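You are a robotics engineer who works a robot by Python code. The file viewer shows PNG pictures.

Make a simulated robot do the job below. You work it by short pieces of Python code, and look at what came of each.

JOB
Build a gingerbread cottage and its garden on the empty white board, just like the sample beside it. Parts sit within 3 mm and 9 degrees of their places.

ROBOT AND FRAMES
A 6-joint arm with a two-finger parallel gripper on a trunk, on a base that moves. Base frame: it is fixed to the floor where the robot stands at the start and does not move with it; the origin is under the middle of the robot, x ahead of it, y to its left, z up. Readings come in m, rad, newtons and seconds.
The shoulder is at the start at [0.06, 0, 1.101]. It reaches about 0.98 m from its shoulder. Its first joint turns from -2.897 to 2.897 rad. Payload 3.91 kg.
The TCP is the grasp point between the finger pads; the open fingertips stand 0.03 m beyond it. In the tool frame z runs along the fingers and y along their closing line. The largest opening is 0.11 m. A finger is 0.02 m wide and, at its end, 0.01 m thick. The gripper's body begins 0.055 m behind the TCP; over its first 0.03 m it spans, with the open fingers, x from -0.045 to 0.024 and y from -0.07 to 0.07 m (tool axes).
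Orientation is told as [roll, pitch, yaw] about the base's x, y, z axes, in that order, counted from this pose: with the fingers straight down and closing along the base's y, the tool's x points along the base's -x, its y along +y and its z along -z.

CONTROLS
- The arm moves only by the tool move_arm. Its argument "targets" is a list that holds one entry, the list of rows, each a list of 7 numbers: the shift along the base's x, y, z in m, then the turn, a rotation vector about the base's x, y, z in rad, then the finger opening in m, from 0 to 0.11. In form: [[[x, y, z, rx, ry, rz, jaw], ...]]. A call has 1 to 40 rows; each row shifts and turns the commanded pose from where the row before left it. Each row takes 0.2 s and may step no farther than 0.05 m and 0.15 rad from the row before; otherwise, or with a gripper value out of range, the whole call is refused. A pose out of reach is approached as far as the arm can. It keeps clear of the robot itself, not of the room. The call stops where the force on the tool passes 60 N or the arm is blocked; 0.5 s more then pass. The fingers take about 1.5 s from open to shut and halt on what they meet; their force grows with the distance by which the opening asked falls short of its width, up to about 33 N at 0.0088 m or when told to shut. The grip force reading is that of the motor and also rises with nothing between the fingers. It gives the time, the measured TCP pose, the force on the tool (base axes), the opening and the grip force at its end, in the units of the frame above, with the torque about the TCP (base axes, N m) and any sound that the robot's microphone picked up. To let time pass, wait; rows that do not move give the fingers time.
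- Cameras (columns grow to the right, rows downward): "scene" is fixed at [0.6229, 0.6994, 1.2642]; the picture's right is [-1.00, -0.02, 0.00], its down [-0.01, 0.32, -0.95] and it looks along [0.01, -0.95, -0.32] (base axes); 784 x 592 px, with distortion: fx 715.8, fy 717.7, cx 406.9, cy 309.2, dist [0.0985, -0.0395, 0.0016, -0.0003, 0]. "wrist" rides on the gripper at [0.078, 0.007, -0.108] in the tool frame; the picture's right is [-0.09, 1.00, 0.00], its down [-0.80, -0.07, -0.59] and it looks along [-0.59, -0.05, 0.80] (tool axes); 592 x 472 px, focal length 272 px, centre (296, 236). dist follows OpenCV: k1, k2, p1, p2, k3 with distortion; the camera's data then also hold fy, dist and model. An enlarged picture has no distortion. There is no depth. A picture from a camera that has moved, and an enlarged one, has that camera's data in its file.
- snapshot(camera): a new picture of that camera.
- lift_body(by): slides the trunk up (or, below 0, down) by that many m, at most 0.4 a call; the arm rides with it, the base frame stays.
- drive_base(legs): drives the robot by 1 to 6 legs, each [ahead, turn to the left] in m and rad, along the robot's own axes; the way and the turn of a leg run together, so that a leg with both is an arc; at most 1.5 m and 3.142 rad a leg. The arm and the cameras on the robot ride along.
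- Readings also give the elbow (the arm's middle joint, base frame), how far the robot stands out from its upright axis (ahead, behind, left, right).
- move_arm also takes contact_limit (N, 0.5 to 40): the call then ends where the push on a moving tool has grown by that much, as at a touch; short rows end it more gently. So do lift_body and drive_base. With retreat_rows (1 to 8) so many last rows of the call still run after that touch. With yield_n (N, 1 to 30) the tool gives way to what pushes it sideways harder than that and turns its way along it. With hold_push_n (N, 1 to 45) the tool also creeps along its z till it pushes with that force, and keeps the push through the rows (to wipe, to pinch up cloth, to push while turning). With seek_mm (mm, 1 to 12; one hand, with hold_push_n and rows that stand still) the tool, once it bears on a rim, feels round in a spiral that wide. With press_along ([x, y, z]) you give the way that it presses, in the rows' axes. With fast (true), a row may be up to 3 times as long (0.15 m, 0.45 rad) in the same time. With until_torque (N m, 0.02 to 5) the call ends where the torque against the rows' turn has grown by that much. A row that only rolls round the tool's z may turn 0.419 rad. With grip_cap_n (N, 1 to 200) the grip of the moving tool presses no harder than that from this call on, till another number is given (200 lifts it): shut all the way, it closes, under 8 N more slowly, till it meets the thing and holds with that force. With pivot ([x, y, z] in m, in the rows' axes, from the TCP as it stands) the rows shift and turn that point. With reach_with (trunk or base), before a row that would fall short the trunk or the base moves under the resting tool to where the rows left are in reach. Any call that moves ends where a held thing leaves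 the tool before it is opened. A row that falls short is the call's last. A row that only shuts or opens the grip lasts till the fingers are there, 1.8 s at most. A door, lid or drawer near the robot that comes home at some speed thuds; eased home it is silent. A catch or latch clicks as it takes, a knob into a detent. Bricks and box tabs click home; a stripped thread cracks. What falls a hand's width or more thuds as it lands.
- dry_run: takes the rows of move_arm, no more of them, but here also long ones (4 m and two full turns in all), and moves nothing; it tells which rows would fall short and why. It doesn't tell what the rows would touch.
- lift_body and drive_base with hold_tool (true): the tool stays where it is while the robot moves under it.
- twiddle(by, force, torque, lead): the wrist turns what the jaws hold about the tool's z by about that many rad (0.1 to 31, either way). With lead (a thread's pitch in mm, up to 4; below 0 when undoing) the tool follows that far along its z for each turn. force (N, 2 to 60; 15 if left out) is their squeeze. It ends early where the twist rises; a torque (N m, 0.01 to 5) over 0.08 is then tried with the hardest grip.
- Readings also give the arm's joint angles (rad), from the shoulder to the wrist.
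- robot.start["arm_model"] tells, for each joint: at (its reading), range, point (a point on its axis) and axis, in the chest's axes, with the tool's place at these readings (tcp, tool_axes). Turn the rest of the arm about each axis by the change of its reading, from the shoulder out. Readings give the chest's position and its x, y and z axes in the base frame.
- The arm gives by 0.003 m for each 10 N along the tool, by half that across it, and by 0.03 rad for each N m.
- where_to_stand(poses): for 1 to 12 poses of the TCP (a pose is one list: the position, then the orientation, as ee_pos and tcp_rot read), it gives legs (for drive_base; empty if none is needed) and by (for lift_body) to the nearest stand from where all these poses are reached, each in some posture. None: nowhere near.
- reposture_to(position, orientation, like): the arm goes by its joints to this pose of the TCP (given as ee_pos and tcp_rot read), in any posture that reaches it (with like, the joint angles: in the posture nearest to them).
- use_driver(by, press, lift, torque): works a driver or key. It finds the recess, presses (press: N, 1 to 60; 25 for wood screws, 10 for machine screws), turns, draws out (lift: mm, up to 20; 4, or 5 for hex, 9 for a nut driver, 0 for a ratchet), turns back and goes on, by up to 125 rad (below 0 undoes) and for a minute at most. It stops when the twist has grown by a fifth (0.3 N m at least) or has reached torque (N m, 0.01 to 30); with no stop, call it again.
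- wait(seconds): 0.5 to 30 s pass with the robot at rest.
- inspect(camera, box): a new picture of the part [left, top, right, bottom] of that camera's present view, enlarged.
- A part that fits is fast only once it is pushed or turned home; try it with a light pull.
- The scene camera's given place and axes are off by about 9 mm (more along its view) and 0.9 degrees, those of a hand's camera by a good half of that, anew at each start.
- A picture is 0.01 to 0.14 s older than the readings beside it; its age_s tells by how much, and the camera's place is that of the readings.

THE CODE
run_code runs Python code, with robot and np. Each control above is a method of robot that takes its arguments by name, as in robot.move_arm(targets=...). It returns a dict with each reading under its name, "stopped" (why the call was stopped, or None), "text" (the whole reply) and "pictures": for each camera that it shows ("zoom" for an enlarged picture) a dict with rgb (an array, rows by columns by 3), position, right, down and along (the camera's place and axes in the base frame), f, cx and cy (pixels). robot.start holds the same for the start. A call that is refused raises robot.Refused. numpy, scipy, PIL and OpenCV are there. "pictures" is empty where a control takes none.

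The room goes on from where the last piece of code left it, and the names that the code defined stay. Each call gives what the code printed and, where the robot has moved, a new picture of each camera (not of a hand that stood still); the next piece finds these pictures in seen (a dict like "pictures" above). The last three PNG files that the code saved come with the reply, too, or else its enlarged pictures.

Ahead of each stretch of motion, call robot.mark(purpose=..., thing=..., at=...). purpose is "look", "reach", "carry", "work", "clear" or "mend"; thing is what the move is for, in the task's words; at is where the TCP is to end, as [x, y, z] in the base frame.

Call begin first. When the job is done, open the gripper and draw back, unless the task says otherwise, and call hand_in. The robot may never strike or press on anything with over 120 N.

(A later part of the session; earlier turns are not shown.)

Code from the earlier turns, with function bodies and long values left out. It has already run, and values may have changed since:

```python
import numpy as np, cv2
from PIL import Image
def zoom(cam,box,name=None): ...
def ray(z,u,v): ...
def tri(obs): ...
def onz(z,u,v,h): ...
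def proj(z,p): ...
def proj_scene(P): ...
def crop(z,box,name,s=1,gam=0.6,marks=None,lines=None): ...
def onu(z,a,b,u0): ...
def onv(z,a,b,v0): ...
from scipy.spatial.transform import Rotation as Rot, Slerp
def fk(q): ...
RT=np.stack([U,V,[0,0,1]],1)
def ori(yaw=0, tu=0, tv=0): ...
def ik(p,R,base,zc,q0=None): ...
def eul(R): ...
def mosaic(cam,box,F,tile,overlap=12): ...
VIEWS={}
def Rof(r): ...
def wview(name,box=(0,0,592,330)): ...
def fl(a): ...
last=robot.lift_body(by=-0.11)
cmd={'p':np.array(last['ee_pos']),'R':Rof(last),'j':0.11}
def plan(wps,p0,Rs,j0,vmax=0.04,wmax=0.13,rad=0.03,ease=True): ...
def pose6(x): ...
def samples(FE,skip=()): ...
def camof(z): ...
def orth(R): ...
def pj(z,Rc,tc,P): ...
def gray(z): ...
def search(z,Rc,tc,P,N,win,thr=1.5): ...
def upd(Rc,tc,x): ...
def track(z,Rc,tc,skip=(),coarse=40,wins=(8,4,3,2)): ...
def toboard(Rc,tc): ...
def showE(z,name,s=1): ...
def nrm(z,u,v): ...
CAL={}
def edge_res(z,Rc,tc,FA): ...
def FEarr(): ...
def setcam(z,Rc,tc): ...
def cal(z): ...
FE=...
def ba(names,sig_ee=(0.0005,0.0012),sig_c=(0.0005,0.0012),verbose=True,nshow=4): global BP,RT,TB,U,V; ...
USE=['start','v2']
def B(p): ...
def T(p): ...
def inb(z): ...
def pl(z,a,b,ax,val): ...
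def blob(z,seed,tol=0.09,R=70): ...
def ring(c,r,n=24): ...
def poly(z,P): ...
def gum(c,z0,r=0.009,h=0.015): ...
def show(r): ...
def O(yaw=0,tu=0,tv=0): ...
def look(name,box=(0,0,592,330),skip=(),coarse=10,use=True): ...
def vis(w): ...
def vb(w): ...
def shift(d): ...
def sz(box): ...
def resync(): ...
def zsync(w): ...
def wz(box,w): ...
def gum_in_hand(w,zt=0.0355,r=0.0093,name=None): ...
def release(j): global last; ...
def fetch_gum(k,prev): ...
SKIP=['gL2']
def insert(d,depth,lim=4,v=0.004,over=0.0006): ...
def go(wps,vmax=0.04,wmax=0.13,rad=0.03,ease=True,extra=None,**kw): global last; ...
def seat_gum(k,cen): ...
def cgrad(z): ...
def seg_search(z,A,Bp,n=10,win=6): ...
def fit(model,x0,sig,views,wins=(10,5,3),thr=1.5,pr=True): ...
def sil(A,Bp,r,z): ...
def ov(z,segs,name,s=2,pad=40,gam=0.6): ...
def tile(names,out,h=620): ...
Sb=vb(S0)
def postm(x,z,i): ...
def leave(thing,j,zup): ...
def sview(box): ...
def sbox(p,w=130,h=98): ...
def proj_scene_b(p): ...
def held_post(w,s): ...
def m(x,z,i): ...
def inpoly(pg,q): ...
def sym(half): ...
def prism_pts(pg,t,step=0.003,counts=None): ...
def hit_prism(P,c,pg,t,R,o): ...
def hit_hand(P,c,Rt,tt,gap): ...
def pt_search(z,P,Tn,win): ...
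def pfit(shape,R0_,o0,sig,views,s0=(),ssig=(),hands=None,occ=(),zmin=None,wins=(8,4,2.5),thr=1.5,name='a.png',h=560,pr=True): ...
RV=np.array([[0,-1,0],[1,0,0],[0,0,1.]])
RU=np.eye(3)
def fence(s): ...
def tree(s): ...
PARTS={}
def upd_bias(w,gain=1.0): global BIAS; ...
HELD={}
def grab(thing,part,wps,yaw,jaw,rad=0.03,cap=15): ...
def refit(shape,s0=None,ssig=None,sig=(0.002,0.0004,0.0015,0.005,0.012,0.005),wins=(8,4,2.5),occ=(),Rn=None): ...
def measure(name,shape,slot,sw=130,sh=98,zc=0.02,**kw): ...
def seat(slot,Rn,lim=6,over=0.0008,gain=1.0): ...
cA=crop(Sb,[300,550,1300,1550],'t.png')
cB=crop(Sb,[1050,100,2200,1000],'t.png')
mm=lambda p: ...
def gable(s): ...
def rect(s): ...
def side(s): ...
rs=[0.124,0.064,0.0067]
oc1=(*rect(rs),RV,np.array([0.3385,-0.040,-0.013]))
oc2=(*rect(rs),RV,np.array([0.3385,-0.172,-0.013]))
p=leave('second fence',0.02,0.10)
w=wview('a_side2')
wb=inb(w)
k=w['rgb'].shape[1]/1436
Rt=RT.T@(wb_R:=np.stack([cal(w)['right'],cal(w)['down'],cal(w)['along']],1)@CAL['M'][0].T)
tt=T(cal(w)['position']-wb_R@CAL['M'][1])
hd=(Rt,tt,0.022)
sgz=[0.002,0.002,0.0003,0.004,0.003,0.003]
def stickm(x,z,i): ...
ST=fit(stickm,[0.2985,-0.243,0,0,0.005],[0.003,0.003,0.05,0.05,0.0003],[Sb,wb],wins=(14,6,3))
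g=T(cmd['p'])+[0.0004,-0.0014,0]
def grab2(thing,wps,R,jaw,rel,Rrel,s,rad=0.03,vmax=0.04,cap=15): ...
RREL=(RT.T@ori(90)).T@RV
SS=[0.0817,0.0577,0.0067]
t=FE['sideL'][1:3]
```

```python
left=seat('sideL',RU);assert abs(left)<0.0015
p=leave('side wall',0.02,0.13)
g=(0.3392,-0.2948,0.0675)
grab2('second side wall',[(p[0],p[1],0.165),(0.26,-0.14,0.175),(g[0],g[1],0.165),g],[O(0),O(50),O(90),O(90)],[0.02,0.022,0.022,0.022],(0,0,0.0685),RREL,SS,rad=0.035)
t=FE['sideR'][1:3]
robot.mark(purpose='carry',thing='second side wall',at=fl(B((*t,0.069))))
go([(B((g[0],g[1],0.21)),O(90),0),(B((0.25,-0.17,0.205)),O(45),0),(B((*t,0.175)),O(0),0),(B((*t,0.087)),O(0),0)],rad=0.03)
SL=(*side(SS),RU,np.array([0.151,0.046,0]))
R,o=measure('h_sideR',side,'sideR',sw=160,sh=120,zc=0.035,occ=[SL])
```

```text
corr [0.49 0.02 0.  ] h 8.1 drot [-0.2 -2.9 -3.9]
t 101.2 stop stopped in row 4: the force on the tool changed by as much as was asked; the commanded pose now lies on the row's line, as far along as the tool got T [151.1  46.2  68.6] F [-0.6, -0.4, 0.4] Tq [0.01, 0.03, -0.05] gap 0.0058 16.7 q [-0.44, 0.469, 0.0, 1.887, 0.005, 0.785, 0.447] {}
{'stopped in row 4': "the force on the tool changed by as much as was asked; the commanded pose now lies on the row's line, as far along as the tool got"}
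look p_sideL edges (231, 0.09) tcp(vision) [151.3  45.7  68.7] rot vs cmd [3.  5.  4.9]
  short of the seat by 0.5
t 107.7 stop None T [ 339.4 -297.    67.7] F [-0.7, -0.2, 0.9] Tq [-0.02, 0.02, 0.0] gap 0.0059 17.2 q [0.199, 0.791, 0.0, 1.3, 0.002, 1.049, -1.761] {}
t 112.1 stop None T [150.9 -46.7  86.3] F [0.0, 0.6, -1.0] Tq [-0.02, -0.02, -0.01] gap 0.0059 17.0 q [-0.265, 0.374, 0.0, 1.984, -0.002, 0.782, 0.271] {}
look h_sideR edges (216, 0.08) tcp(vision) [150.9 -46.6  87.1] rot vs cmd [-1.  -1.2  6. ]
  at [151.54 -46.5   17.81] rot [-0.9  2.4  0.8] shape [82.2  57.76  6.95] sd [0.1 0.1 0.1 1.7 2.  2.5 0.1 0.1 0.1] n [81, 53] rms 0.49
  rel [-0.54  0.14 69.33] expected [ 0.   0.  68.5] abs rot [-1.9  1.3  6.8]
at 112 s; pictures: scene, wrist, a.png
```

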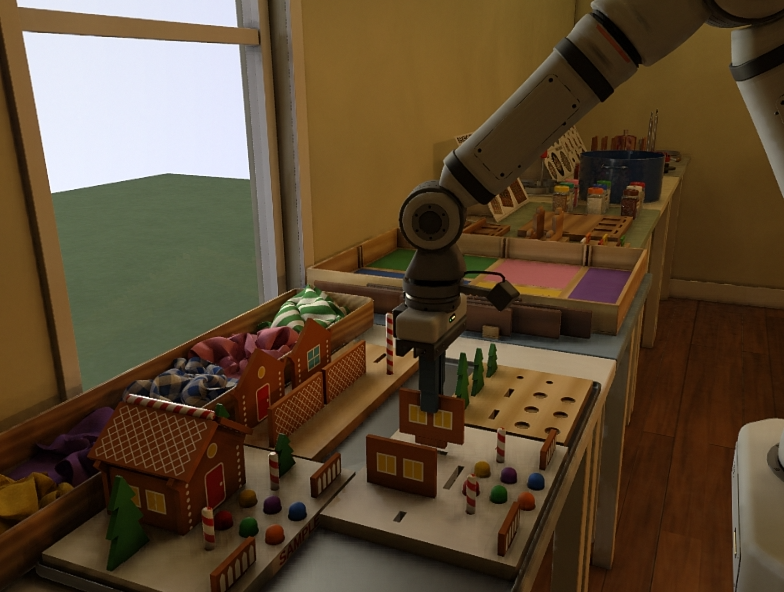

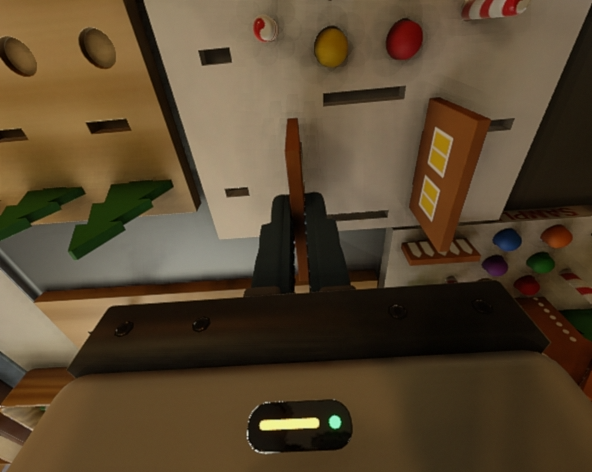

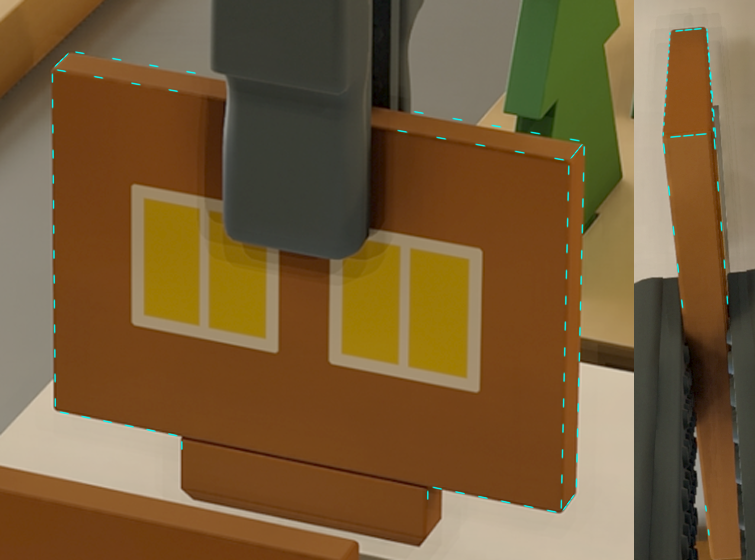

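```python
left=seat('sideR',RU);assert abs(left)<0.0015
BASE=(0.0816,-0.0106,-0.3883)
print(ik(B((0.394,-0.04,0.205)),ori(90),BASE,0.991,np.array([0,0.8,1,0,1.2,-1.5])))
ba(USE,verbose=False)
p=leave('second side wall',0.02,0.13)
g=(0.394,-0.040,0.105)
robot.mark(purpose='reach',thing='door gable',at=fl(B(g)))
go([(B((p[0],p[1],0.155)),O(0),0.02),(B((0.33,-0.04,0.175)),O(75),0.022),(B((g[0],g[1],0.17)),O(90),0.022),(B((g[0],g[1],0.145)),O(90),0.022)],rad=0.03)
def toolb(w):
    c=cal(w);Rc=np.stack([c['right'],c['down'],c['along']],1);R=Rc@CAL['M'][0].T;return RT.T@R,T(c['position']-R@CAL['M'][1])
w=wview('a_front');wb=inb(w);Rt,tt=toolb(w);print('tcp',mm(tt));hd=(Rt,tt,0.022)
GSH=PARTS['front'][2]
PARTS['front2']=pfit(gable,RV,(0.394,-0.039,-0.002),[0.002,0.002,0.0005,0.004,0.003,0.003],[Sb,wb],GSH,[0.0004]*7,zmin=-0.0025,occ=[oc1,oc2],hands=[None,hd],name='a.png',wins=(12,5,2.5))
Image.fromarray(np.clip((w['rgb']/255.)**0.7*255,0,255).astype(np.uint8)).resize((1436,800)).save('b.png')
```

```text
corr [-0.62  0.37  0.  ] h 7.8 drot [ 1.9 -1.3 -6.8]
t 113.4 stop None T [149.5 -47.1  69.4] F [-0.4, -0.5, 3.6] Tq [0.0, 0.01, -0.04] gap 0.0059 17.0 q [-0.267, 0.401, 0.0, 2.0, -0.003, 0.738, 0.283] {}
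look p_sideR edges (192, 0.08) tcp(vision) [149.9 -46.3  69.6] rot vs cmd [-3.3 -0.4  4.1]
  short of the seat by 0.3
(array([-0.1812,  0.8925,  0.7273, -0.    ,  1.5214, -1.379 ]), np.float64(6.194554398277228e-13))
t 118.4 stop None T [393.2 -41.  145.4] F [-0.1, -0.3, 0.1] Tq [0.01, -0.01, -0.01] gap 0.0222 0.1 q [-0.178, 0.897, 0.0, 0.878, 0.002, 1.363, -1.382] {}
tcp [394.  -40.4 145.6]
  at [394.39 -39.14  -2.8 ] rot [-2.6 -0.4  1.4] shape [ 51.79  62.65 102.6    6.74   6.25   6.64  51.13] sd [0.1 0.1 0.2 1.4 1.7 0.8 0.1 0.2 0.3 0.1 0.2 0.1 0.3] n [109, 123] rms 0.46
at 118 s; pictures: scene, wrist, a.png, b.png
```

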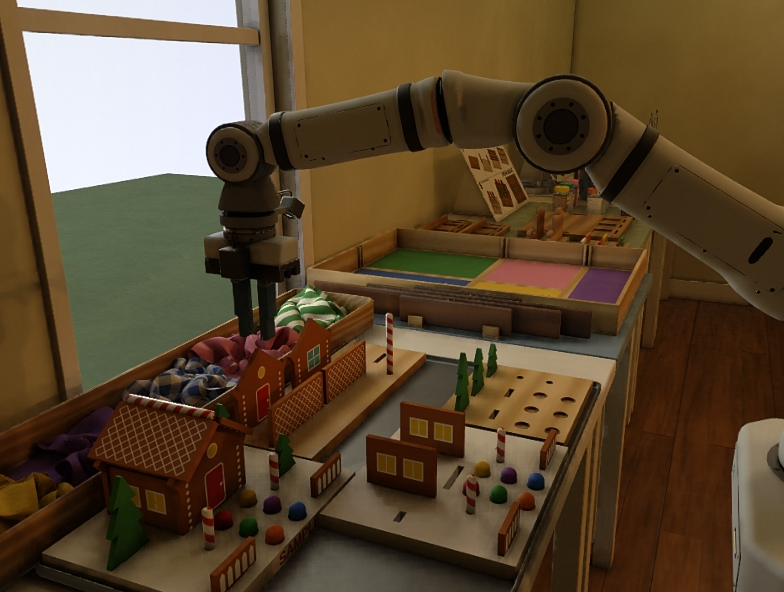

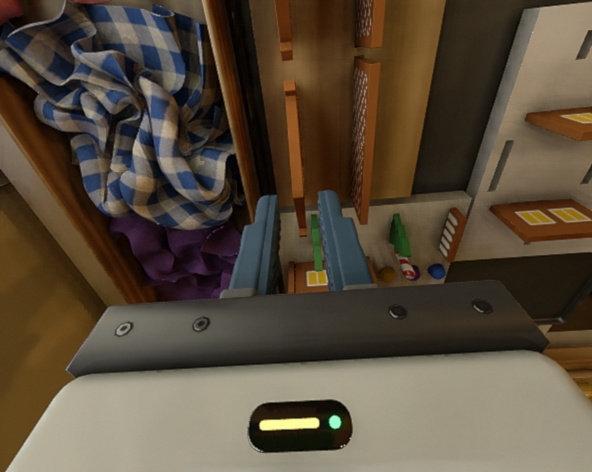

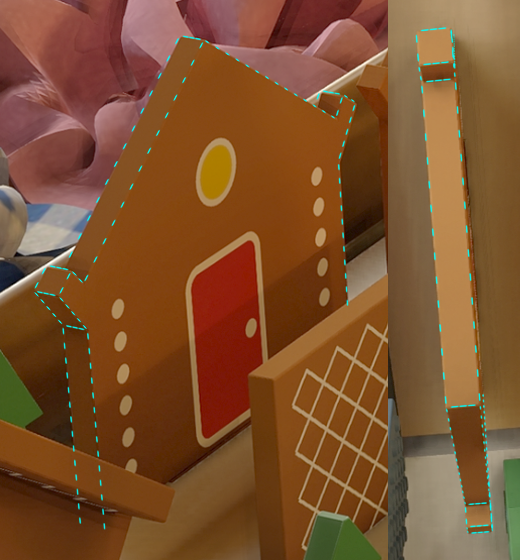

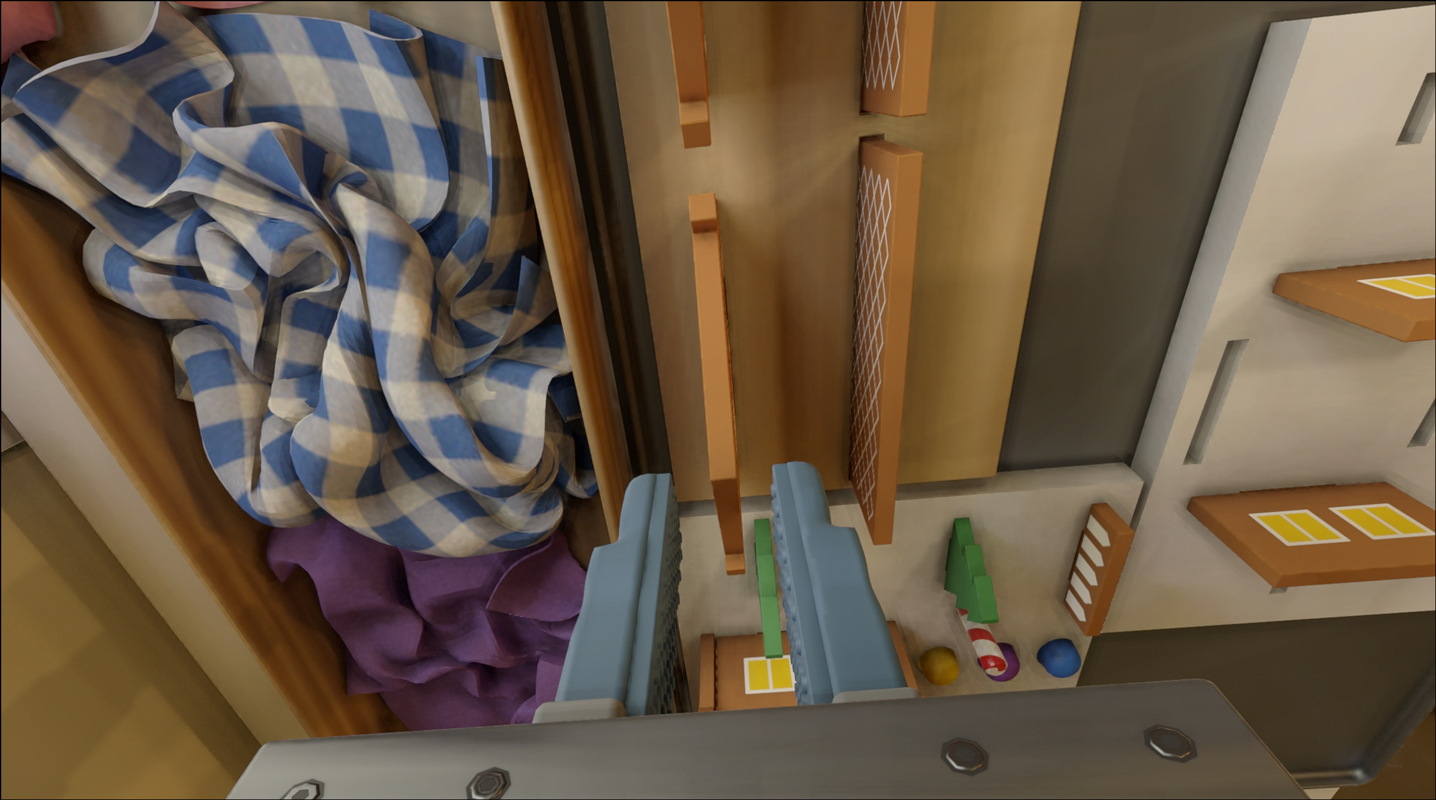

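```python
g=T(cmd['p'])+[0.0003,0.001,0];g[2]=0.105
GSH=np.array([0.0518,0.0628,0.1027,0.0068,0.0062,0.0066,0.0512])
grab2('door gable',[(g[0],g[1],0.13),g],[O(90)]*2,[0.022]*2,(0,0,0.1072),RREL,GSH,vmax=0.025)
t=FE['front'][1:3]
robot.mark(purpose='carry',thing='door gable',at=fl(B((*t,0.107))))
go([(B((g[0],g[1],0.205)),O(90),0),(B((0.096,0,0.215)),O(90),0),(B((0.102,0,0.125)),O(90),0)],rad=0.03,vmax=0.035)
SR=(*side(SS),RU,np.array([0.151,-0.046,0]))
R,o=measure('h_front',gable,'front',sw=170,sh=170,zc=0.06,occ=[SL,SR],sig=(0.002,0.0005,0.0015,0.005,0.012,0.005))
```

```text
t 120.6 stop None T [393.7 -40.  104.3] F [-1.3, 0.5, 0.4] Tq [0.01, 0.02, 0.0] gap 0.0069 15.6 q [-0.18, 0.923, 0.0, 0.939, 0.002, 1.276, -1.379] {}
t 124.1 stop None T [101.6  -0.9 124. ] F [0.4, 0.2, 0.4] Tq [0.02, -0.07, 0.02] gap 0.0069 16.2 q [-0.394, 0.251, 0.0, 2.044, 0.002, 0.843, -1.166] {}
look h_front edges (162, 0.08) tcp(vision) [102.7  -0.7 124.8] rot vs cmd [ 1.1 -2.3 -0.5]
  at [103.09  -0.08  17.45] rot [ 1.3 -2.2 -2. ] shape [ 51.96  62.8  102.77   7.     6.07   6.68  51.13] sd [0.2 0.1 0.2 1.2 2.4 0.9 0.1 0.2 0.2 0.1 0.1 0.1 0.2] n [90, 89] rms 0.54
  rel [ -0.53  -0.17 107.32] expected [  0.    0.  107.2] abs rot [ 2.4 -4.5 -2.4]
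at 124 s; pictures: scene, wrist, a.png
```

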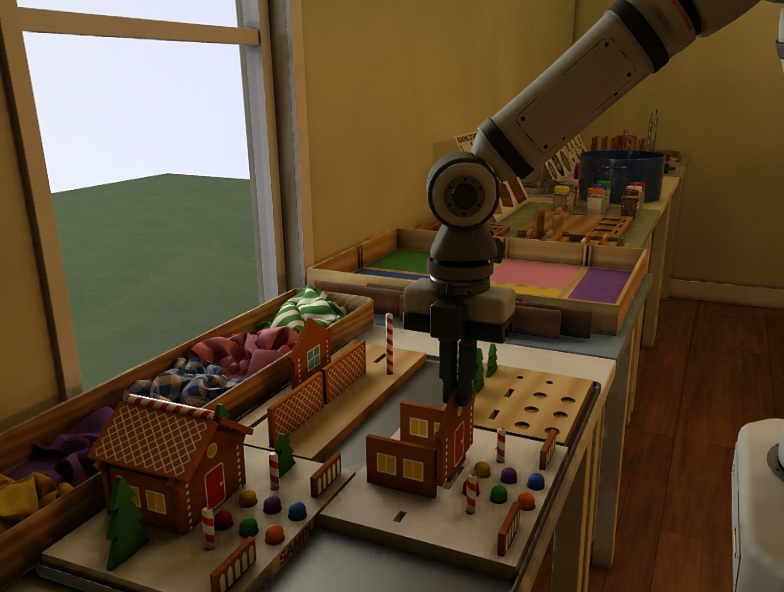

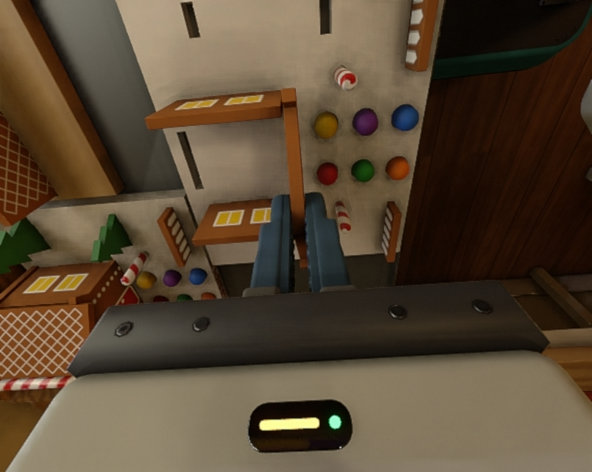

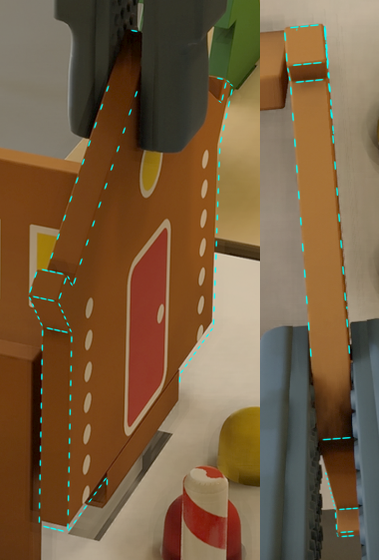

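```python
w=HELD['w'];GF=(*gable(GSH),HELD['R'],HELD['o']);hd=(*vis(w),0.0069)
sgp=[0.001,0.001,0.0001,0.02,0.002,0.02]
pl_=pfit(side,RU,(0.151,0.046,0),sgp,[HELD['sv'],vb(w)],[0.082,0.0578,0.0068],[0.0002]*3,zmin=-0.0005,occ=[GF,SR],hands=[hd,hd],name=None)
pr_=pfit(side,RU,(0.151,-0.046,0),sgp,[HELD['sv'],vb(w)],[0.082,0.0578,0.0068],[0.0002]*3,zmin=-0.0005,occ=[GF,SL],hands=[hd,hd],name=None)
assert min(pl_[1][0],pr_[1][0])>0.1500
left=seat('front',RV,gain=0)
z=sz([405,420,505,495]);crop(z,[0,0,784,592],'b.png',gam=0.6);
```

```text
at [151.06  46.07   0.  ] rot [ 2.7  0.5 -0.3] shape [82.12 57.91  6.5 ] sd [0.1 0.2 0.1 3.  1.6 4.1 0.1 0.1 0.1] n [66, 39] rms 0.41
  at [150.55 -46.31   0.01] rot [-0.5 -0.3 -2.8] shape [82.38 57.86  6.66] sd [0.1 0.1 0.1 2.  1.7 1.2 0.1 0.1 0.1] n [36, 72] rms 0.42
  corr [1.86 0.06 0.  ] h 7.5 drot [0. 0. 0.]
t 125.4 stop None T [104.8  -0.7 107.7] F [-0.2, -0.3, -0.9] Tq [-0.01, 0.01, -0.03] gap 0.0069 15.6 q [-0.393, 0.283, 0.0, 2.058, 0.002, 0.799, -1.168] {}
look p_front edges (161, 0.09) tcp(vision) [104.3  -0.9 107.2] rot vs cmd [ 1.8 -1.7 -0.4]
  short of the seat by -0.1
at 125 s; pictures: scene, wrist, b.png
```

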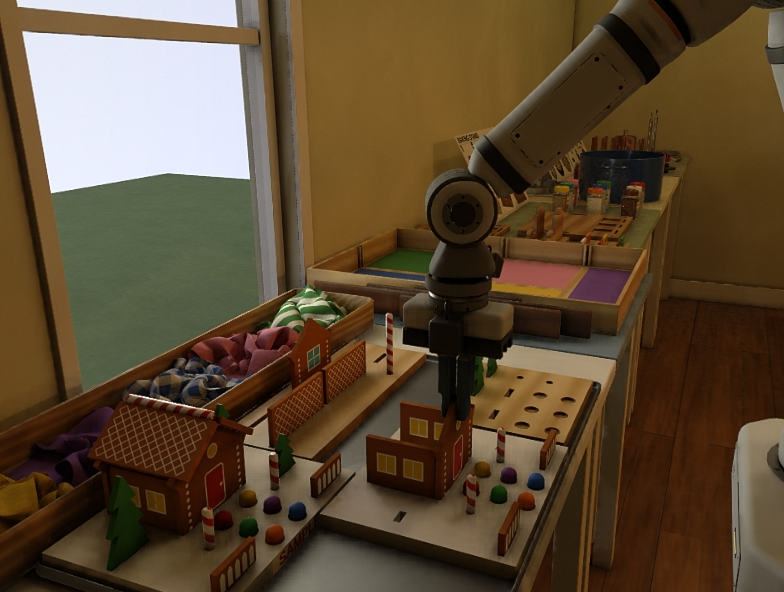

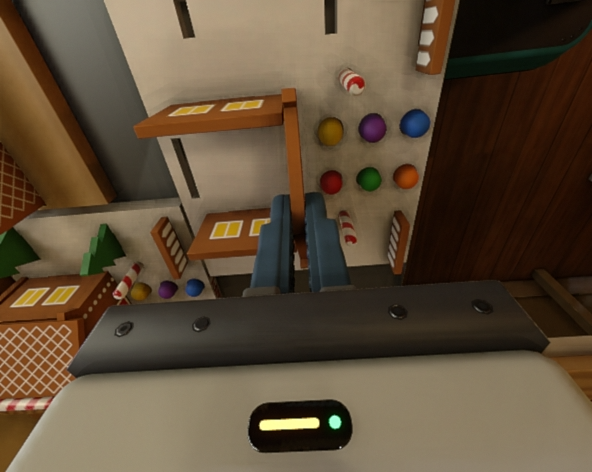

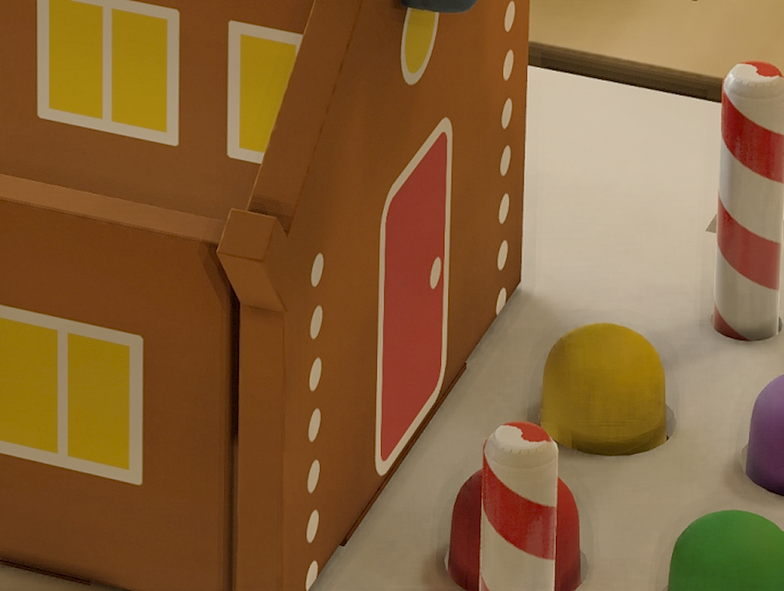

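```python
p=leave('door gable',0.022,0.15)
g=(0.3943,-0.1705,0.105)
grab2('window gable',[(p[0],p[1],0.175),(g[0],g[1],0.178),g],[O(90)]*3,[0.022]*3,(0,0,0.1072),RREL,GSH,rad=0.03)
t=FE['back'][1:3]
robot.mark(purpose='carry',thing='window gable',at=fl(B((*t,0.107))))
go([(B((g[0],g[1],0.205)),O(90),0),(B((0.206,0,0.21)),O(90),0),(B((0.200,0,0.125)),O(90),0)],rad=0.03,vmax=0.035)
GF=(*gable(GSH),RV,np.array([0.1047,0,0]))
R,o=measure('h_back',gable,'back',sw=170,sh=170,zc=0.06,occ=[SL,SR,GF],sig=(0.002,0.0005,0.0015,0.005,0.012,0.005))
showE(HELD['w'],'b.png',0.6);
```

```text
t 130.8 stop None T [ 394.3 -171.3  106.2] F [0.0, 0.6, 0.3] Tq [-0.02, 0.07, 0.0] gap 0.0061 17.0 q [0.005, 0.881, 0.0, 1.019, -0.005, 1.243, -1.562] {}
t 133.8 stop None T [200.6   0.2 125. ] F [0.0, 0.0, -0.8] Tq [0.02, -0.04, -0.02] gap 0.0061 17.1 q [-0.325, 0.445, 0.0, 1.744, -0.005, 0.953, -1.23] {}
look h_back edges (132, 0.09) tcp(vision) [200.   -0.6 124.8] rot vs cmd [-4.3  0.2 -1.3]
  at [200.01  -1.09  17.31] rot [-5.9 -2.4 -2.5] shape [ 51.98  62.7  102.66   6.88   6.12   6.67  51.18] sd [0.1 0.1 0.1 1.1 1.7 1.  0.1 0.2 0.2 0.1 0.1 0.1 0.2] n [111, 85] rms 0.46
  rel [ -0.02  -0.03 107.46] expected [  0.    0.  107.2] abs rot [-10.2  -2.2  -3.8]
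at 134 s; pictures: scene, wrist, a.png, b.png
```

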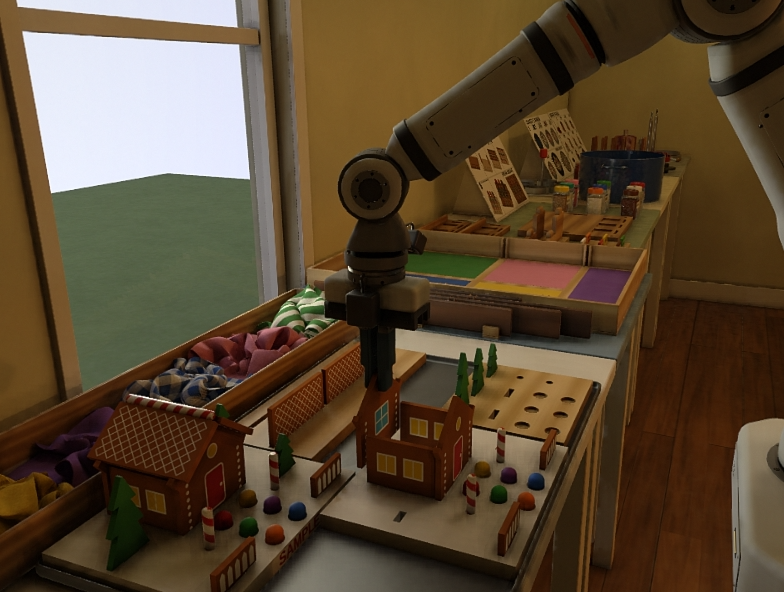

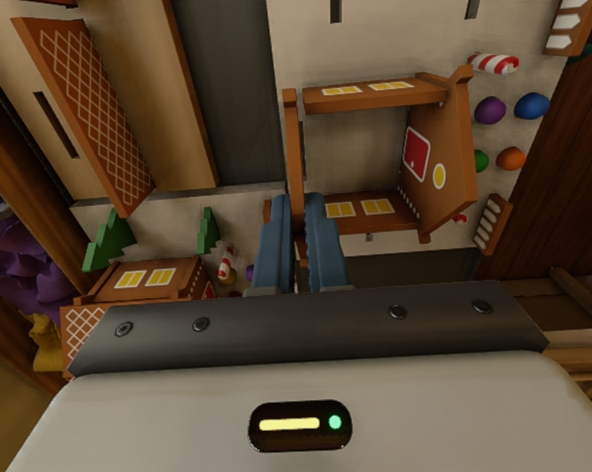

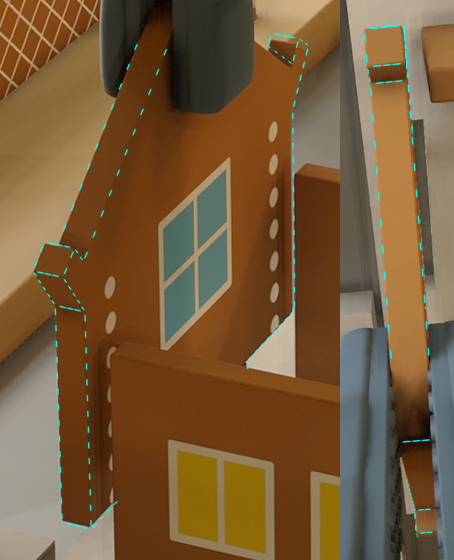

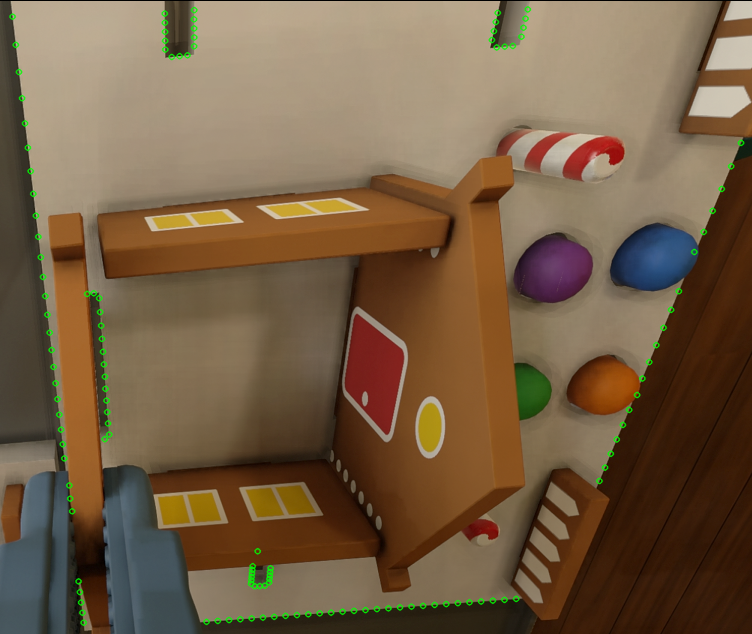

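```python
left=seat('back',RV,gain=0.6)
z=sz([340,385,470,490]);crop(z,[0,0,784,592],'b.png',gam=0.6);
```

```text
corr [-2.88  0.47  0.  ] h 7.3 drot [6.1 1.3 2.3]
t 135.0 stop None T [196.3  -0.6 107.7] F [0.4, -0.7, 2.4] Tq [-0.07, 0.03, 0.01] gap 0.0061 17.0 q [-0.323, 0.459, 0.0, 1.775, 0.005, 0.901, -1.239] {}
look p_back edges (101, 0.06) tcp(vision) [197.1  -0.8 107.8] rot vs cmd [-0.5 -5.7 -3.9]
  short of the seat by 0.3
at 135 s; pictures: scene, wrist, b.png
```

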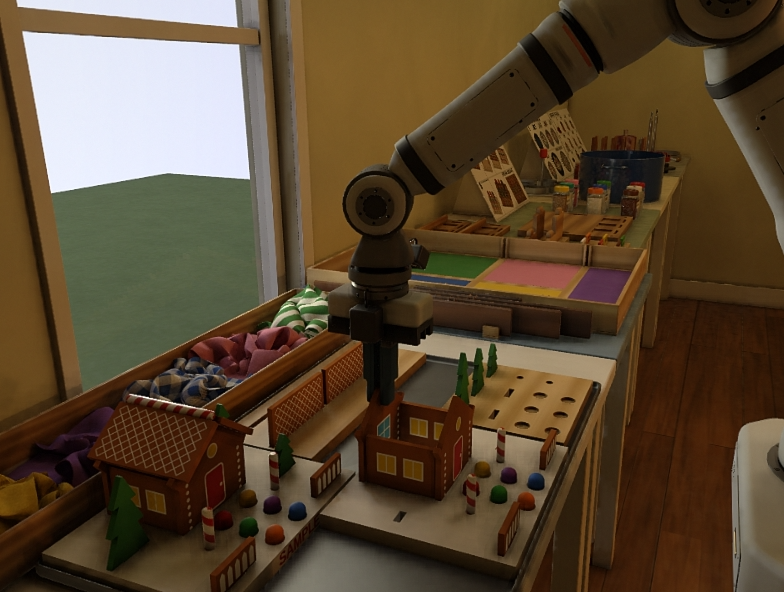

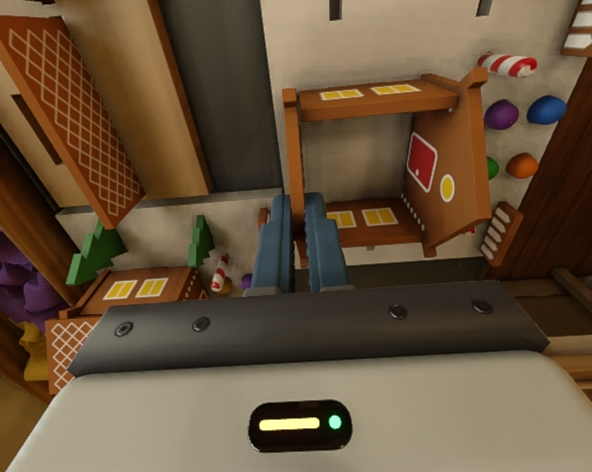

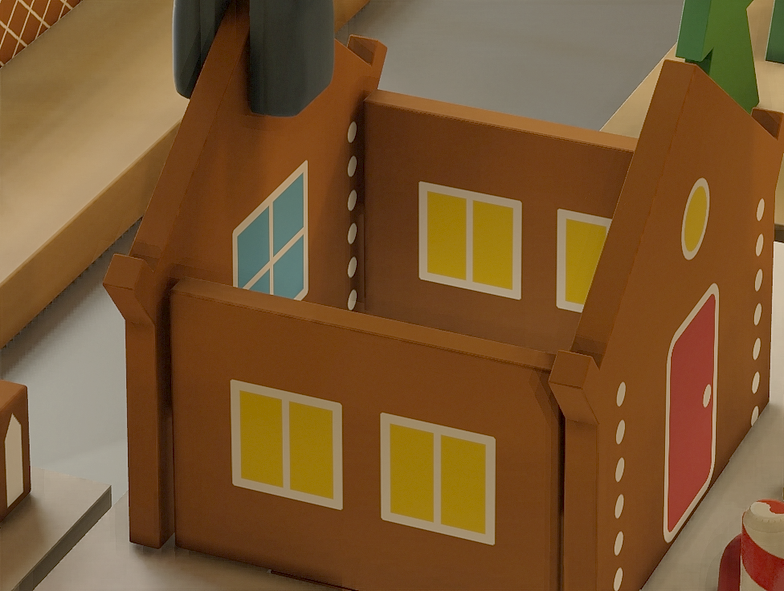

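```python
al=np.arctan2(0.1027-0.0628,0.0519);print(np.degrees(al))
def roofR(sg,a):
    # part axes: x along u, z up the slope, for the side sg (+1 left)
    zc=np.array([0,-sg*np.cos(a),np.sin(a)]);xc=np.array([1.,0,0]);return np.stack([xc,np.cross(zc,xc),zc],1)
def roofO(sg,a,u=0.151,back=0.0):
    # origin: middle of the lower edge, its inner corner in the hook's corner
    n=np.array([0,sg*np.sin(a),np.cos(a)]);return np.array([u,sg*0.0519,0.0628])+n*0.0035
wv=vb(VIEWS['h_front']);hv=(*vis(VIEWS['h_front']),0.0069);wv2=vb(VIEWS['h_back']);hv2=(*vis(VIEWS['h_back']),0.0069)
SO=np.array([0.216,0.155,0])
g1=pfit(gable,RV,SO+[0.105,0,0],[0.002,0.002,0.0002,0.002,0.002,0.002],[Sb],GSH,[0.0001]*7,zmin=-0.0005,occ=[(*rect(rs),roofR(s_,al),SO+roofO(s_,al)) for s_ in(1,-1)]+[(*side(SS),RU,SO+[0.151,0.046,0])],name=None)
SO=g1[1]-[0.105,0,0];print('sample offset',mm(SO))
for s_ in(1,-1):
    oth=(*rect(rs),roofR(-s_,al),SO+roofO(-s_,al))
    r_=pfit(rect,roofR(s_,al),SO+roofO(s_,al),[0.002,0.0005,0.001,0.005,0.005,0.005],[Sb,wv,wv2] if s_<0 else [Sb],[0.124,0.064,0.0068],[0.001,0.002,0.0002],hands=[None,hv,hv2],occ=[oth],name='a.png' if s_>0 else 'b.png',h=450)
    print(s_,mm(r_[1]-SO),'nominal',mm(roofO(s_,al)))
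def ridgem(x,z,i): return sil(SO+[0.11,x[0],x[1]],SO+[0.19,x[0],x[1]],x[2],z)
xr=fit(ridgem,[0,0.109,0.005],[0.0003,0.003,0.0003],[Sb],wins=(10,4,3))
print('stick ends',mm(pl(cA,694,147,1,SO[1])-SO),mm(pl(cA,236,46,1,SO[1])-SO))
e=[proj(cA,SO+[u,0,xr[1]]) for u in(0.096,0.206)];print(e)
L=[]
for u in(0.096,0.098,0.204,0.206):
    a=np.linspace(0,2*np.pi,25);r_=0.005 if u in(0.098,0.204) else 0.003;L+=poly(Sb,SO+np.c_[np.full(25,u),r_*np.cos(a),xr[1]+r_*np.sin(a)])
crop(Sb,[480,550,1060,780],'c.png',s=2,lines=L);
```

```text
37.55258314980484
  at [320.35 155.94  -0.05] rot [-0.3 -0.2  1.3] shape [ 51.75  62.79 102.7    6.8    6.19   6.64  51.19] sd [0.3 0.3 0.2 1.7 1.5 1.4 0.1 0.1 0.1 0.1 0.1 0.1 0.1] n [85] rms 0.41
sample offset [215.4 155.9  -0. ]
  at [366.38 209.7   65.74] rot [3.4 4.4 0.7] shape [123.54  63.69   6.9 ] sd [0.4 0.5 0.1 3.2 1.6 4.1 0.4 0.1 0.1] n [85] rms 0.38
1 [151.   53.8  65.8] nominal [151.   54.   65.6]
  at [367.09 101.12  64.98] rot [2.2 2.2 0.9] shape [123.68  64.13   6.82] sd [0.3 0.2 0.1 2.4 4.1 2.1 0.6 0.5 0.1] n [46, 7, 0] rms 0.32
-1 [151.7 -54.8  65. ] nominal [151.  -54.   65.6]
  fit [ -0.   109.64   4.98] sd [0.3  0.2  0.05] n 23 rms 0.21
stick ends [ 96.2  -0.  109.6] [205.7  -0.  109.6]
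[array([695.0667, 147.1315]), array([234.8467,  45.527 ])]
at 135 s; pictures: a.png, c.png
```

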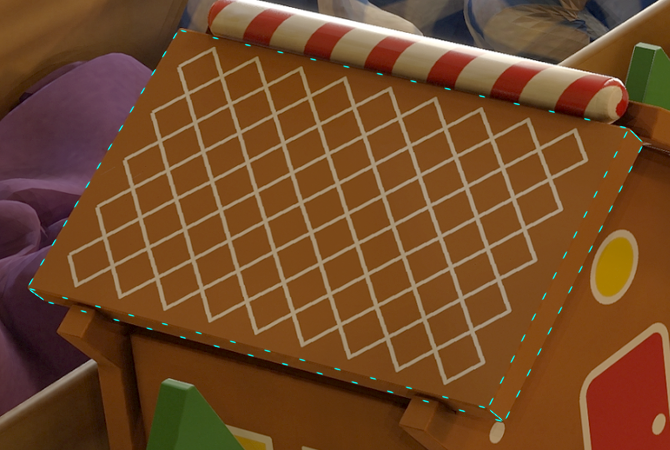

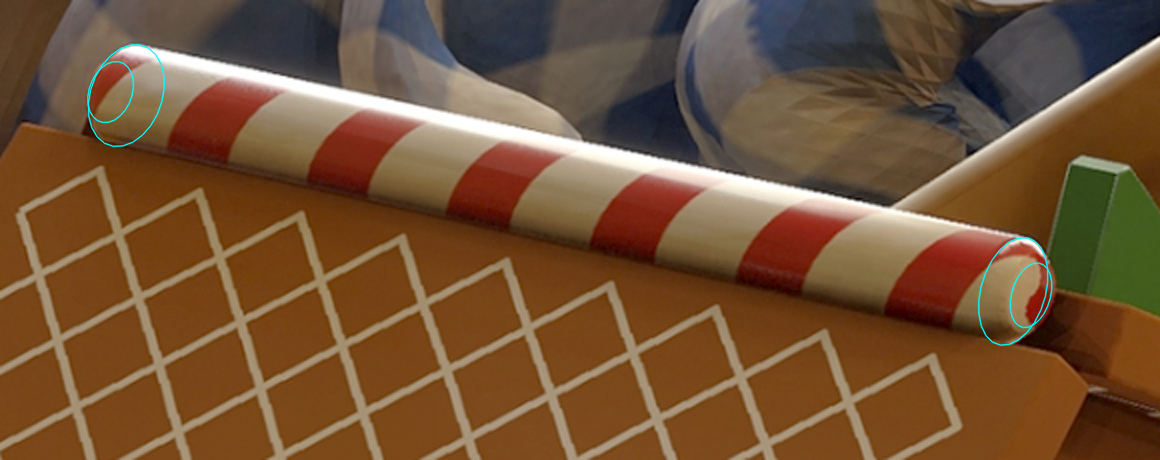

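```python
from scipy.spatial import cKDTree
sgz=[0.002,0.002,0.0003,0.004,0.003,0.003]
wa_=inb(VIEWS['a_front']);ha=(*toolb(VIEWS['a_front']),0.022)
RS=[0.1238,0.0639,0.0068]
PARTS['roof1']=pfit(rect,RV,(0.339,-0.040,-0.013),sgz,[Sb,wa_,wv2],RS,[0.0003,0.001,0.0002],zmin=-0.002,hands=[None,ha,hv2],name='a.png',h=450)
PARTS['roof2']=pfit(rect,RV,(0.339,-0.172,-0.013),sgz,[Sb,wa_,wb:=inb(VIEWS['a_side2'])],RS,[0.0003,0.001,0.0002],zmin=-0.002,hands=[None,ha,(*toolb(VIEWS['a_side2']),0.022)],occ=[oc1],name=None)
def cloud_prism(pg,t,R,o,st=0.0015):
    lo_,hi_=pg.min(0),pg.max(0);X,Zz=np.meshgrid(np.arange(lo_[0],hi_[0],st*1.5),np.arange(lo_[1],hi_[1],st*1.5));q=np.c_[X.ravel(),Zz.ravel()];q=q[inpoly(pg,q)]
    P=[np.c_[q[:,0],np.full(len(q),y),q[:,1]] for y in(-t/2,t/2)]
    for a,b in zip(pg,np.roll(pg,-1,0)):
        e=a+np.linspace(0,1,int(np.linalg.norm(b-a)/st)+2)[:,None]*(b-a)
        P+=[np.c_[e[:,0],np.full(len(e),y),e[:,1]] for y in np.linspace(-t/2,t/2,5)]
    return np.concatenate(P)@R.T+o
def cloud_box(lo_,hi_,st=0.004):
    ax=[np.linspace(a,b,max(2,int((b-a)/st)+2)) for a,b in zip(lo_,hi_)];G=np.stack(np.meshgrid(*ax),-1).reshape(-1,3)
    return G[(np.isclose(G,lo_)|np.isclose(G,hi_)).any(1)]
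def cloud_cyl(A,Bp,r,st=0.002):
    A,Bp=np.array(A,float),np.array(Bp,float);L=np.linalg.norm(Bp-A);d=(Bp-A)/L;e=np.cross(d,[0.3,0.5,0.81]);e/=np.linalg.norm(e);f=np.cross(d,e)
    a=np.linspace(0,2*np.pi,max(10,int(6.3*r/st)));rg=r*(np.cos(a)[:,None]*e+np.sin(a)[:,None]*f)
    return np.concatenate([A+d*s+rg for s in np.linspace(0,L,int(L/st)+2)]+[c+rg*k for c in(A,Bp) for k in(0.01,0.5)])
TS={k:PARTS[k][2] for k in('big','med','small')};FS=[0.0578,0.0247,0.0068]
def house(o,roof=True):
    o=np.array(o,float);C=[cloud_prism(*gable(GSH),RV,o+[u,0,0]) for u in(0.105,0.197)]+[cloud_prism(*side(SS),RU,o+[0.151,v,0]) for v in(-0.046,0.046)]
    C+=[cloud_prism(*fence(FS),RV,o+[0.016,v,0]) for v in(-0.084,0.084)]+[cloud_cyl(o+[0.066,v,0],o+[0.066,v,0.043],0.005) for v in(-0.056,0.056)]
    C+=[cloud_cyl(o+[u,v,0],o+[u,v,0.016],0.009,0.004) for u in(0.015,0.046,0.077) for v in(-0.021,0.021)]
    return np.concatenate(C)
TSLOT={'big':'treeL','med':'treeRb','small':'treeRf'}
OB={'house':house((0,0,0)),
 'sample':np.concatenate([house(SO)]+[cloud_prism(*rect(RS),roofR(s_,al),SO+roofO(s_,al)) for s_ in(1,-1)]+[cloud_prism(*tree(TS[k]),RV,SO+[*FE[v][1:3],0]) for k,v in TSLOT.items()]+[cloud_cyl(SO+[0.096,0,0.11],SO+[0.206,0,0.11],0.005)]),
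 'stick':cloud_cyl((0.2985,-0.243,0),(0.2985,-0.243,0.096),0.005),
 'roof1':cloud_prism(*rect(RS),RV,PARTS['roof1'][1]),'roof2':cloud_prism(*rect(RS),RV,PARTS['roof2'][1]),
 'basket':cloud_box((0.428,-0.42,-0.03),(0.62,0.6,0.06),0.01),'far table':cloud_box((-0.03,-0.8,-0.03),(0.6,-0.46,0.05),0.015),'floor':cloud_box((-0.03,-0.46,-0.004),(0.43,0.42,-0.002),0.008)}
for k in TS: OB[k]=cloud_prism(*tree(TS[k]),RV,PARTS[k][1])
def handcloud(gap):
    h=gap/2;F=[]
    for sg_ in(1,-1):
        F+=[cloud_box((-0.01,h,0.008),(0.01,h+0.0105,0.03),0.002)*[1,sg_,1],cloud_box((-0.01,h,-0.04),(0.01,h+0.018,0.008),0.003)*[1,sg_,1],cloud_box((-0.015,h,-0.055),(0.015,h+0.024,-0.04),0.005)*[1,sg_,1]]
    return np.concatenate(F),np.concatenate([cloud_box((-0.046,-0.074,-0.13),(0.026,0.074,-0.055),0.008),cloud_box((0.058,-0.022,-0.14),(0.11,0.03,-0.09),0.01),cloud_cyl((0,0,-0.13),(0,0,-0.25),0.05,0.012)])
def check(wps,held=None,skip=(),p0=None,Rs=None,q0=None,**kw):
    rows,tr=plan(wps,cmd['p'] if p0 is None else p0,cmd['R'] if Rs is None else Rs,cmd['j'],**{**dict(vmax=0.01,wmax=0.04,ease=False),**kw})
    tr_={k:cKDTree(v) for k,v in OB.items() if k not in skip};res={};q=np.array([a for i,a in enumerate(last['joint angles']) if i!=2]) if q0 is None else q0;Q=[];E=0
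    for i,((p,R),row) in enumerate(zip(tr,rows)):
        Rb=RT.T@R;pb=T(p);fi,bo=handcloud(max(row[6],0.007));items={'fingers':fi@Rb.T+pb,'body':bo@Rb.T+pb}
        if held is not None: items['part']=held@Rb.T+pb
        q,e=ik(p,R,BASE,0.991,q);Q.append(q);E=max(E,e)
        for n,P in items.items():
            for k,kd in tr_.items():
                d=kd.query(P,distance_upper_bound=0.04)[0].min()
                if d<res.get((n,k),(0.04,))[0]:res[(n,k)]=(round(float(d),4),round(i/max(1,len(tr)-1),2))
    Q=np.array(Q);print('  clear',res,'\n  ik err',round(E,4),'qmin',Q.min(0).round(2),'qmax',Q.max(0).round(2));return q
def roof_tcp(sg_,a,o,relz=0.0837): return np.array(o)+roofR(sg_,a)[:,2]*relz
PAN=cloud_prism(*rect(RS),RREL,np.array([0,0,0.0837]),0.002)
g=np.array([0.3392,PARTS['roof1'][1][1],0.0707]);tu=-(90-np.degrees(al));f1=roof_tcp(-1,al,roofO(-1,al));print(f1)
W1=[(B((g[0],g[1],0.175)),O(90),0),(B((0.27,-0.02,0.215)),O(55,tu*0.35),0),(B(f1+[0,0,0.075]),O(0,tu),0),(B(f1+[0,0,0.009]),O(0,tu),0)]
q=check(W1,PAN,skip=('roof1','floor'),p0=B(g),Rs=O(90),rad=0.035)
```

```text
at [339.1  -40.97 -13.07] rot [0.2 4.3 2.5] shape [123.74  63.14   6.63] sd [0.1 0.1 0.3 2.5 1.3 0.9 0.1 0.3 0.1] n [64, 54, 56] rms 0.43
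  at [ 338.98 -172.75  -13.05] rot [-0.3  1.5  0.5] shape [123.85  63.34   6.74] sd [0.2 0.2 0.3 3.2 1.7 1.6 0.3 0.3 0.1] n [57, 20, 7] rms 0.42
[0.151  0.0123 0.1166]
  clear {('part', 'sample'): (0.0391, 0.0), ('part', 'roof2'): (0.008, 0.0), ('part', 'house'): (0.0054, 1.0), ('fingers', 'house'): (0.0325, 1.0)} 
  ik err 0.0 qmin [-0.65  0.5   1.2  -0.68  1.08 -1.37] qmax [-0.2   0.78  1.66  0.    1.62  0.94]
at 135 s; pictures: a.png
```

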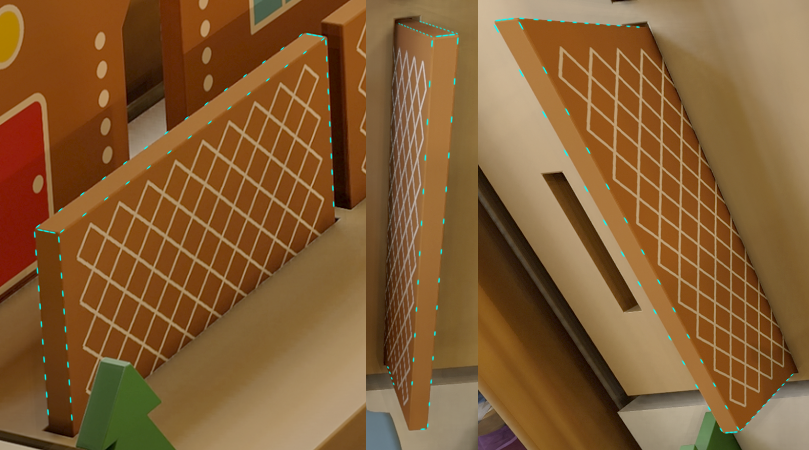

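```python
g=np.array([0.3391,-0.0408,0.069]);RZ=0.083;PAN=cloud_prism(*rect(RS),RREL,np.array([0,0,RZ]),0.002)
f1=roof_tcp(-1,al,roofO(-1,al),RZ)
def W1f(): return [(B((g[0],g[1],0.185)),O(90),0),(B((0.27,-0.02,0.222)),O(55,tu*0.35),0),(B(f1+[0,0,0.08]),O(0,tu),0),(B(f1+[0,0.001,0.014]),O(0,tu),0)]
check(W1f()[:3],PAN,skip=('roof1','floor','roof2'),p0=B(g),Rs=O(90),rad=0.035)
p=leave('window gable',0.022,0.15)
grab2('roof panel',[(p[0],p[1],0.17),(g[0],g[1],0.165),g],[O(90)]*3,[0.022]*3,(0,0,RZ),RREL,RS,rad=0.03,cap=25)
del OB['roof1']
w=wview('g_roof1');wb=inb(w);Rt,tt=toolb(w);print('tcp',mm(tt));crop(wb,[950,350,1450,1200],'a.png',s=0.9);
```

```text
clear {('part', 'sample'): (0.0392, 0.0)} 
  ik err 0.0 qmin [-0.65  0.49  1.18 -0.68  1.07 -1.37] qmax [-0.2   0.78  1.61  0.    1.64  0.84]
t 138.6 stop None T [338.3 -42.1  70.1] F [-1.1, -0.7, 0.2] Tq [0.01, 0.01, 0.02] gap 0.0063 18.3 q [-0.194, 0.792, 0.0, 1.288, -0.003, 1.056, -1.365] {}
tcp [339.1 -41.3  69.8]
at 139 s; pictures: scene, wrist, a.png
```

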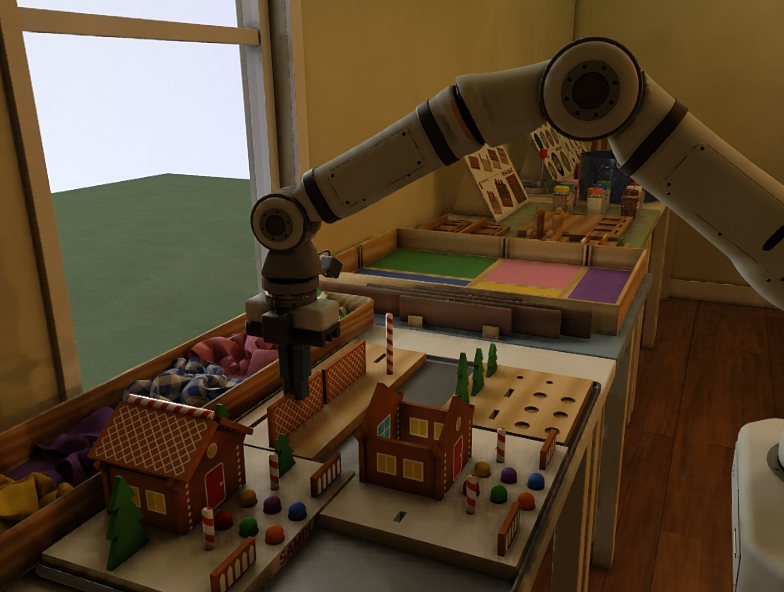

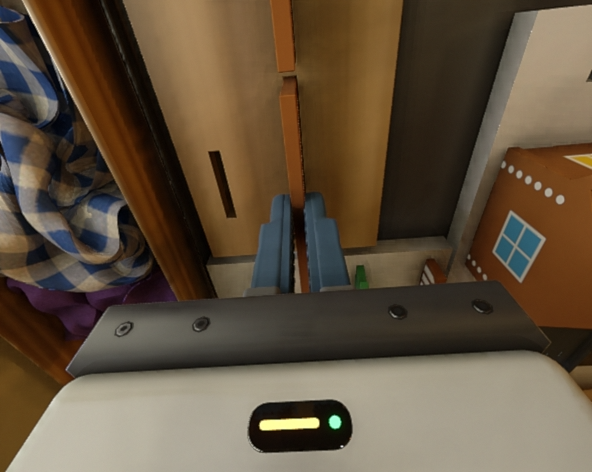

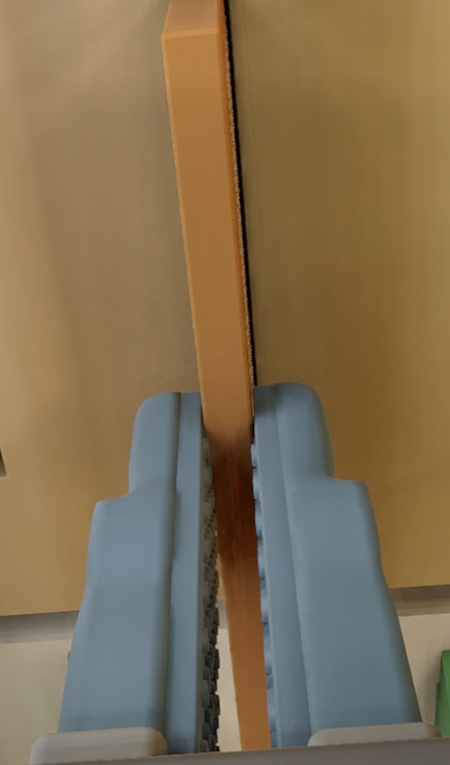

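```python
robot.mark(purpose='carry',thing='roof panel',at=fl(B(f1)))
go(W1f(),rad=0.035,vmax=0.035,wmax=0.11)
w=look('h_roof1',skip=SKIP);showE(w,'b.png',0.6)
s=sview([340,340,510,500]);Rt,tt=vis(w);hd=(Rt,tt,last['finger_gap'])
GB=(*gable(GSH),RV,np.array([0.197,0,0]))
R,o,_=pfit(rect,Rt@RREL,tt+Rt@np.array([0,0,RZ]),(0.002,0.003,0.0015,0.05,0.012,0.005),[s,vb(w)],RS,[0.0002]*3,hands=[hd,hd],occ=[GF,GB,SL],wins=(12,5,2.5))
print('rel',mm(Rt.T@(o-tt)),'target',mm(roofO(-1,al)),'rot err',mm(Rot.from_matrix(R@roofR(-1,al).T).as_rotvec()))
```

```text
t 143.7 stop None T [151.2  11.7 130.8] F [-0.2, -0.2, 0.5] Tq [-0.03, -0.03, -0.01] gap 0.0057 32.0 q [-0.646, 0.634, 0.0, 1.653, -0.677, 1.541, 0.932] {}
look h_roof1 edges (73, 0.28) tcp(vision) [153.6  10.4 127.4] rot vs cmd [ -4.8  12.7 -17.3]
  at [152.13 -53.27  78.85] rot [-2.9  0.9 -3.4] shape [123.8   63.92   7.02] sd [0.2 0.1 0.6 1.4 2.1 1.6 0.2 0.2 0.1] n [20, 54] rms 0.48
rel [-0.2  0.1 80.1] target [151.  -54.   65.6] rot err [ -7.7  13.7 -20.7]
at 144 s; pictures: scene, wrist, b.png, a.png
```

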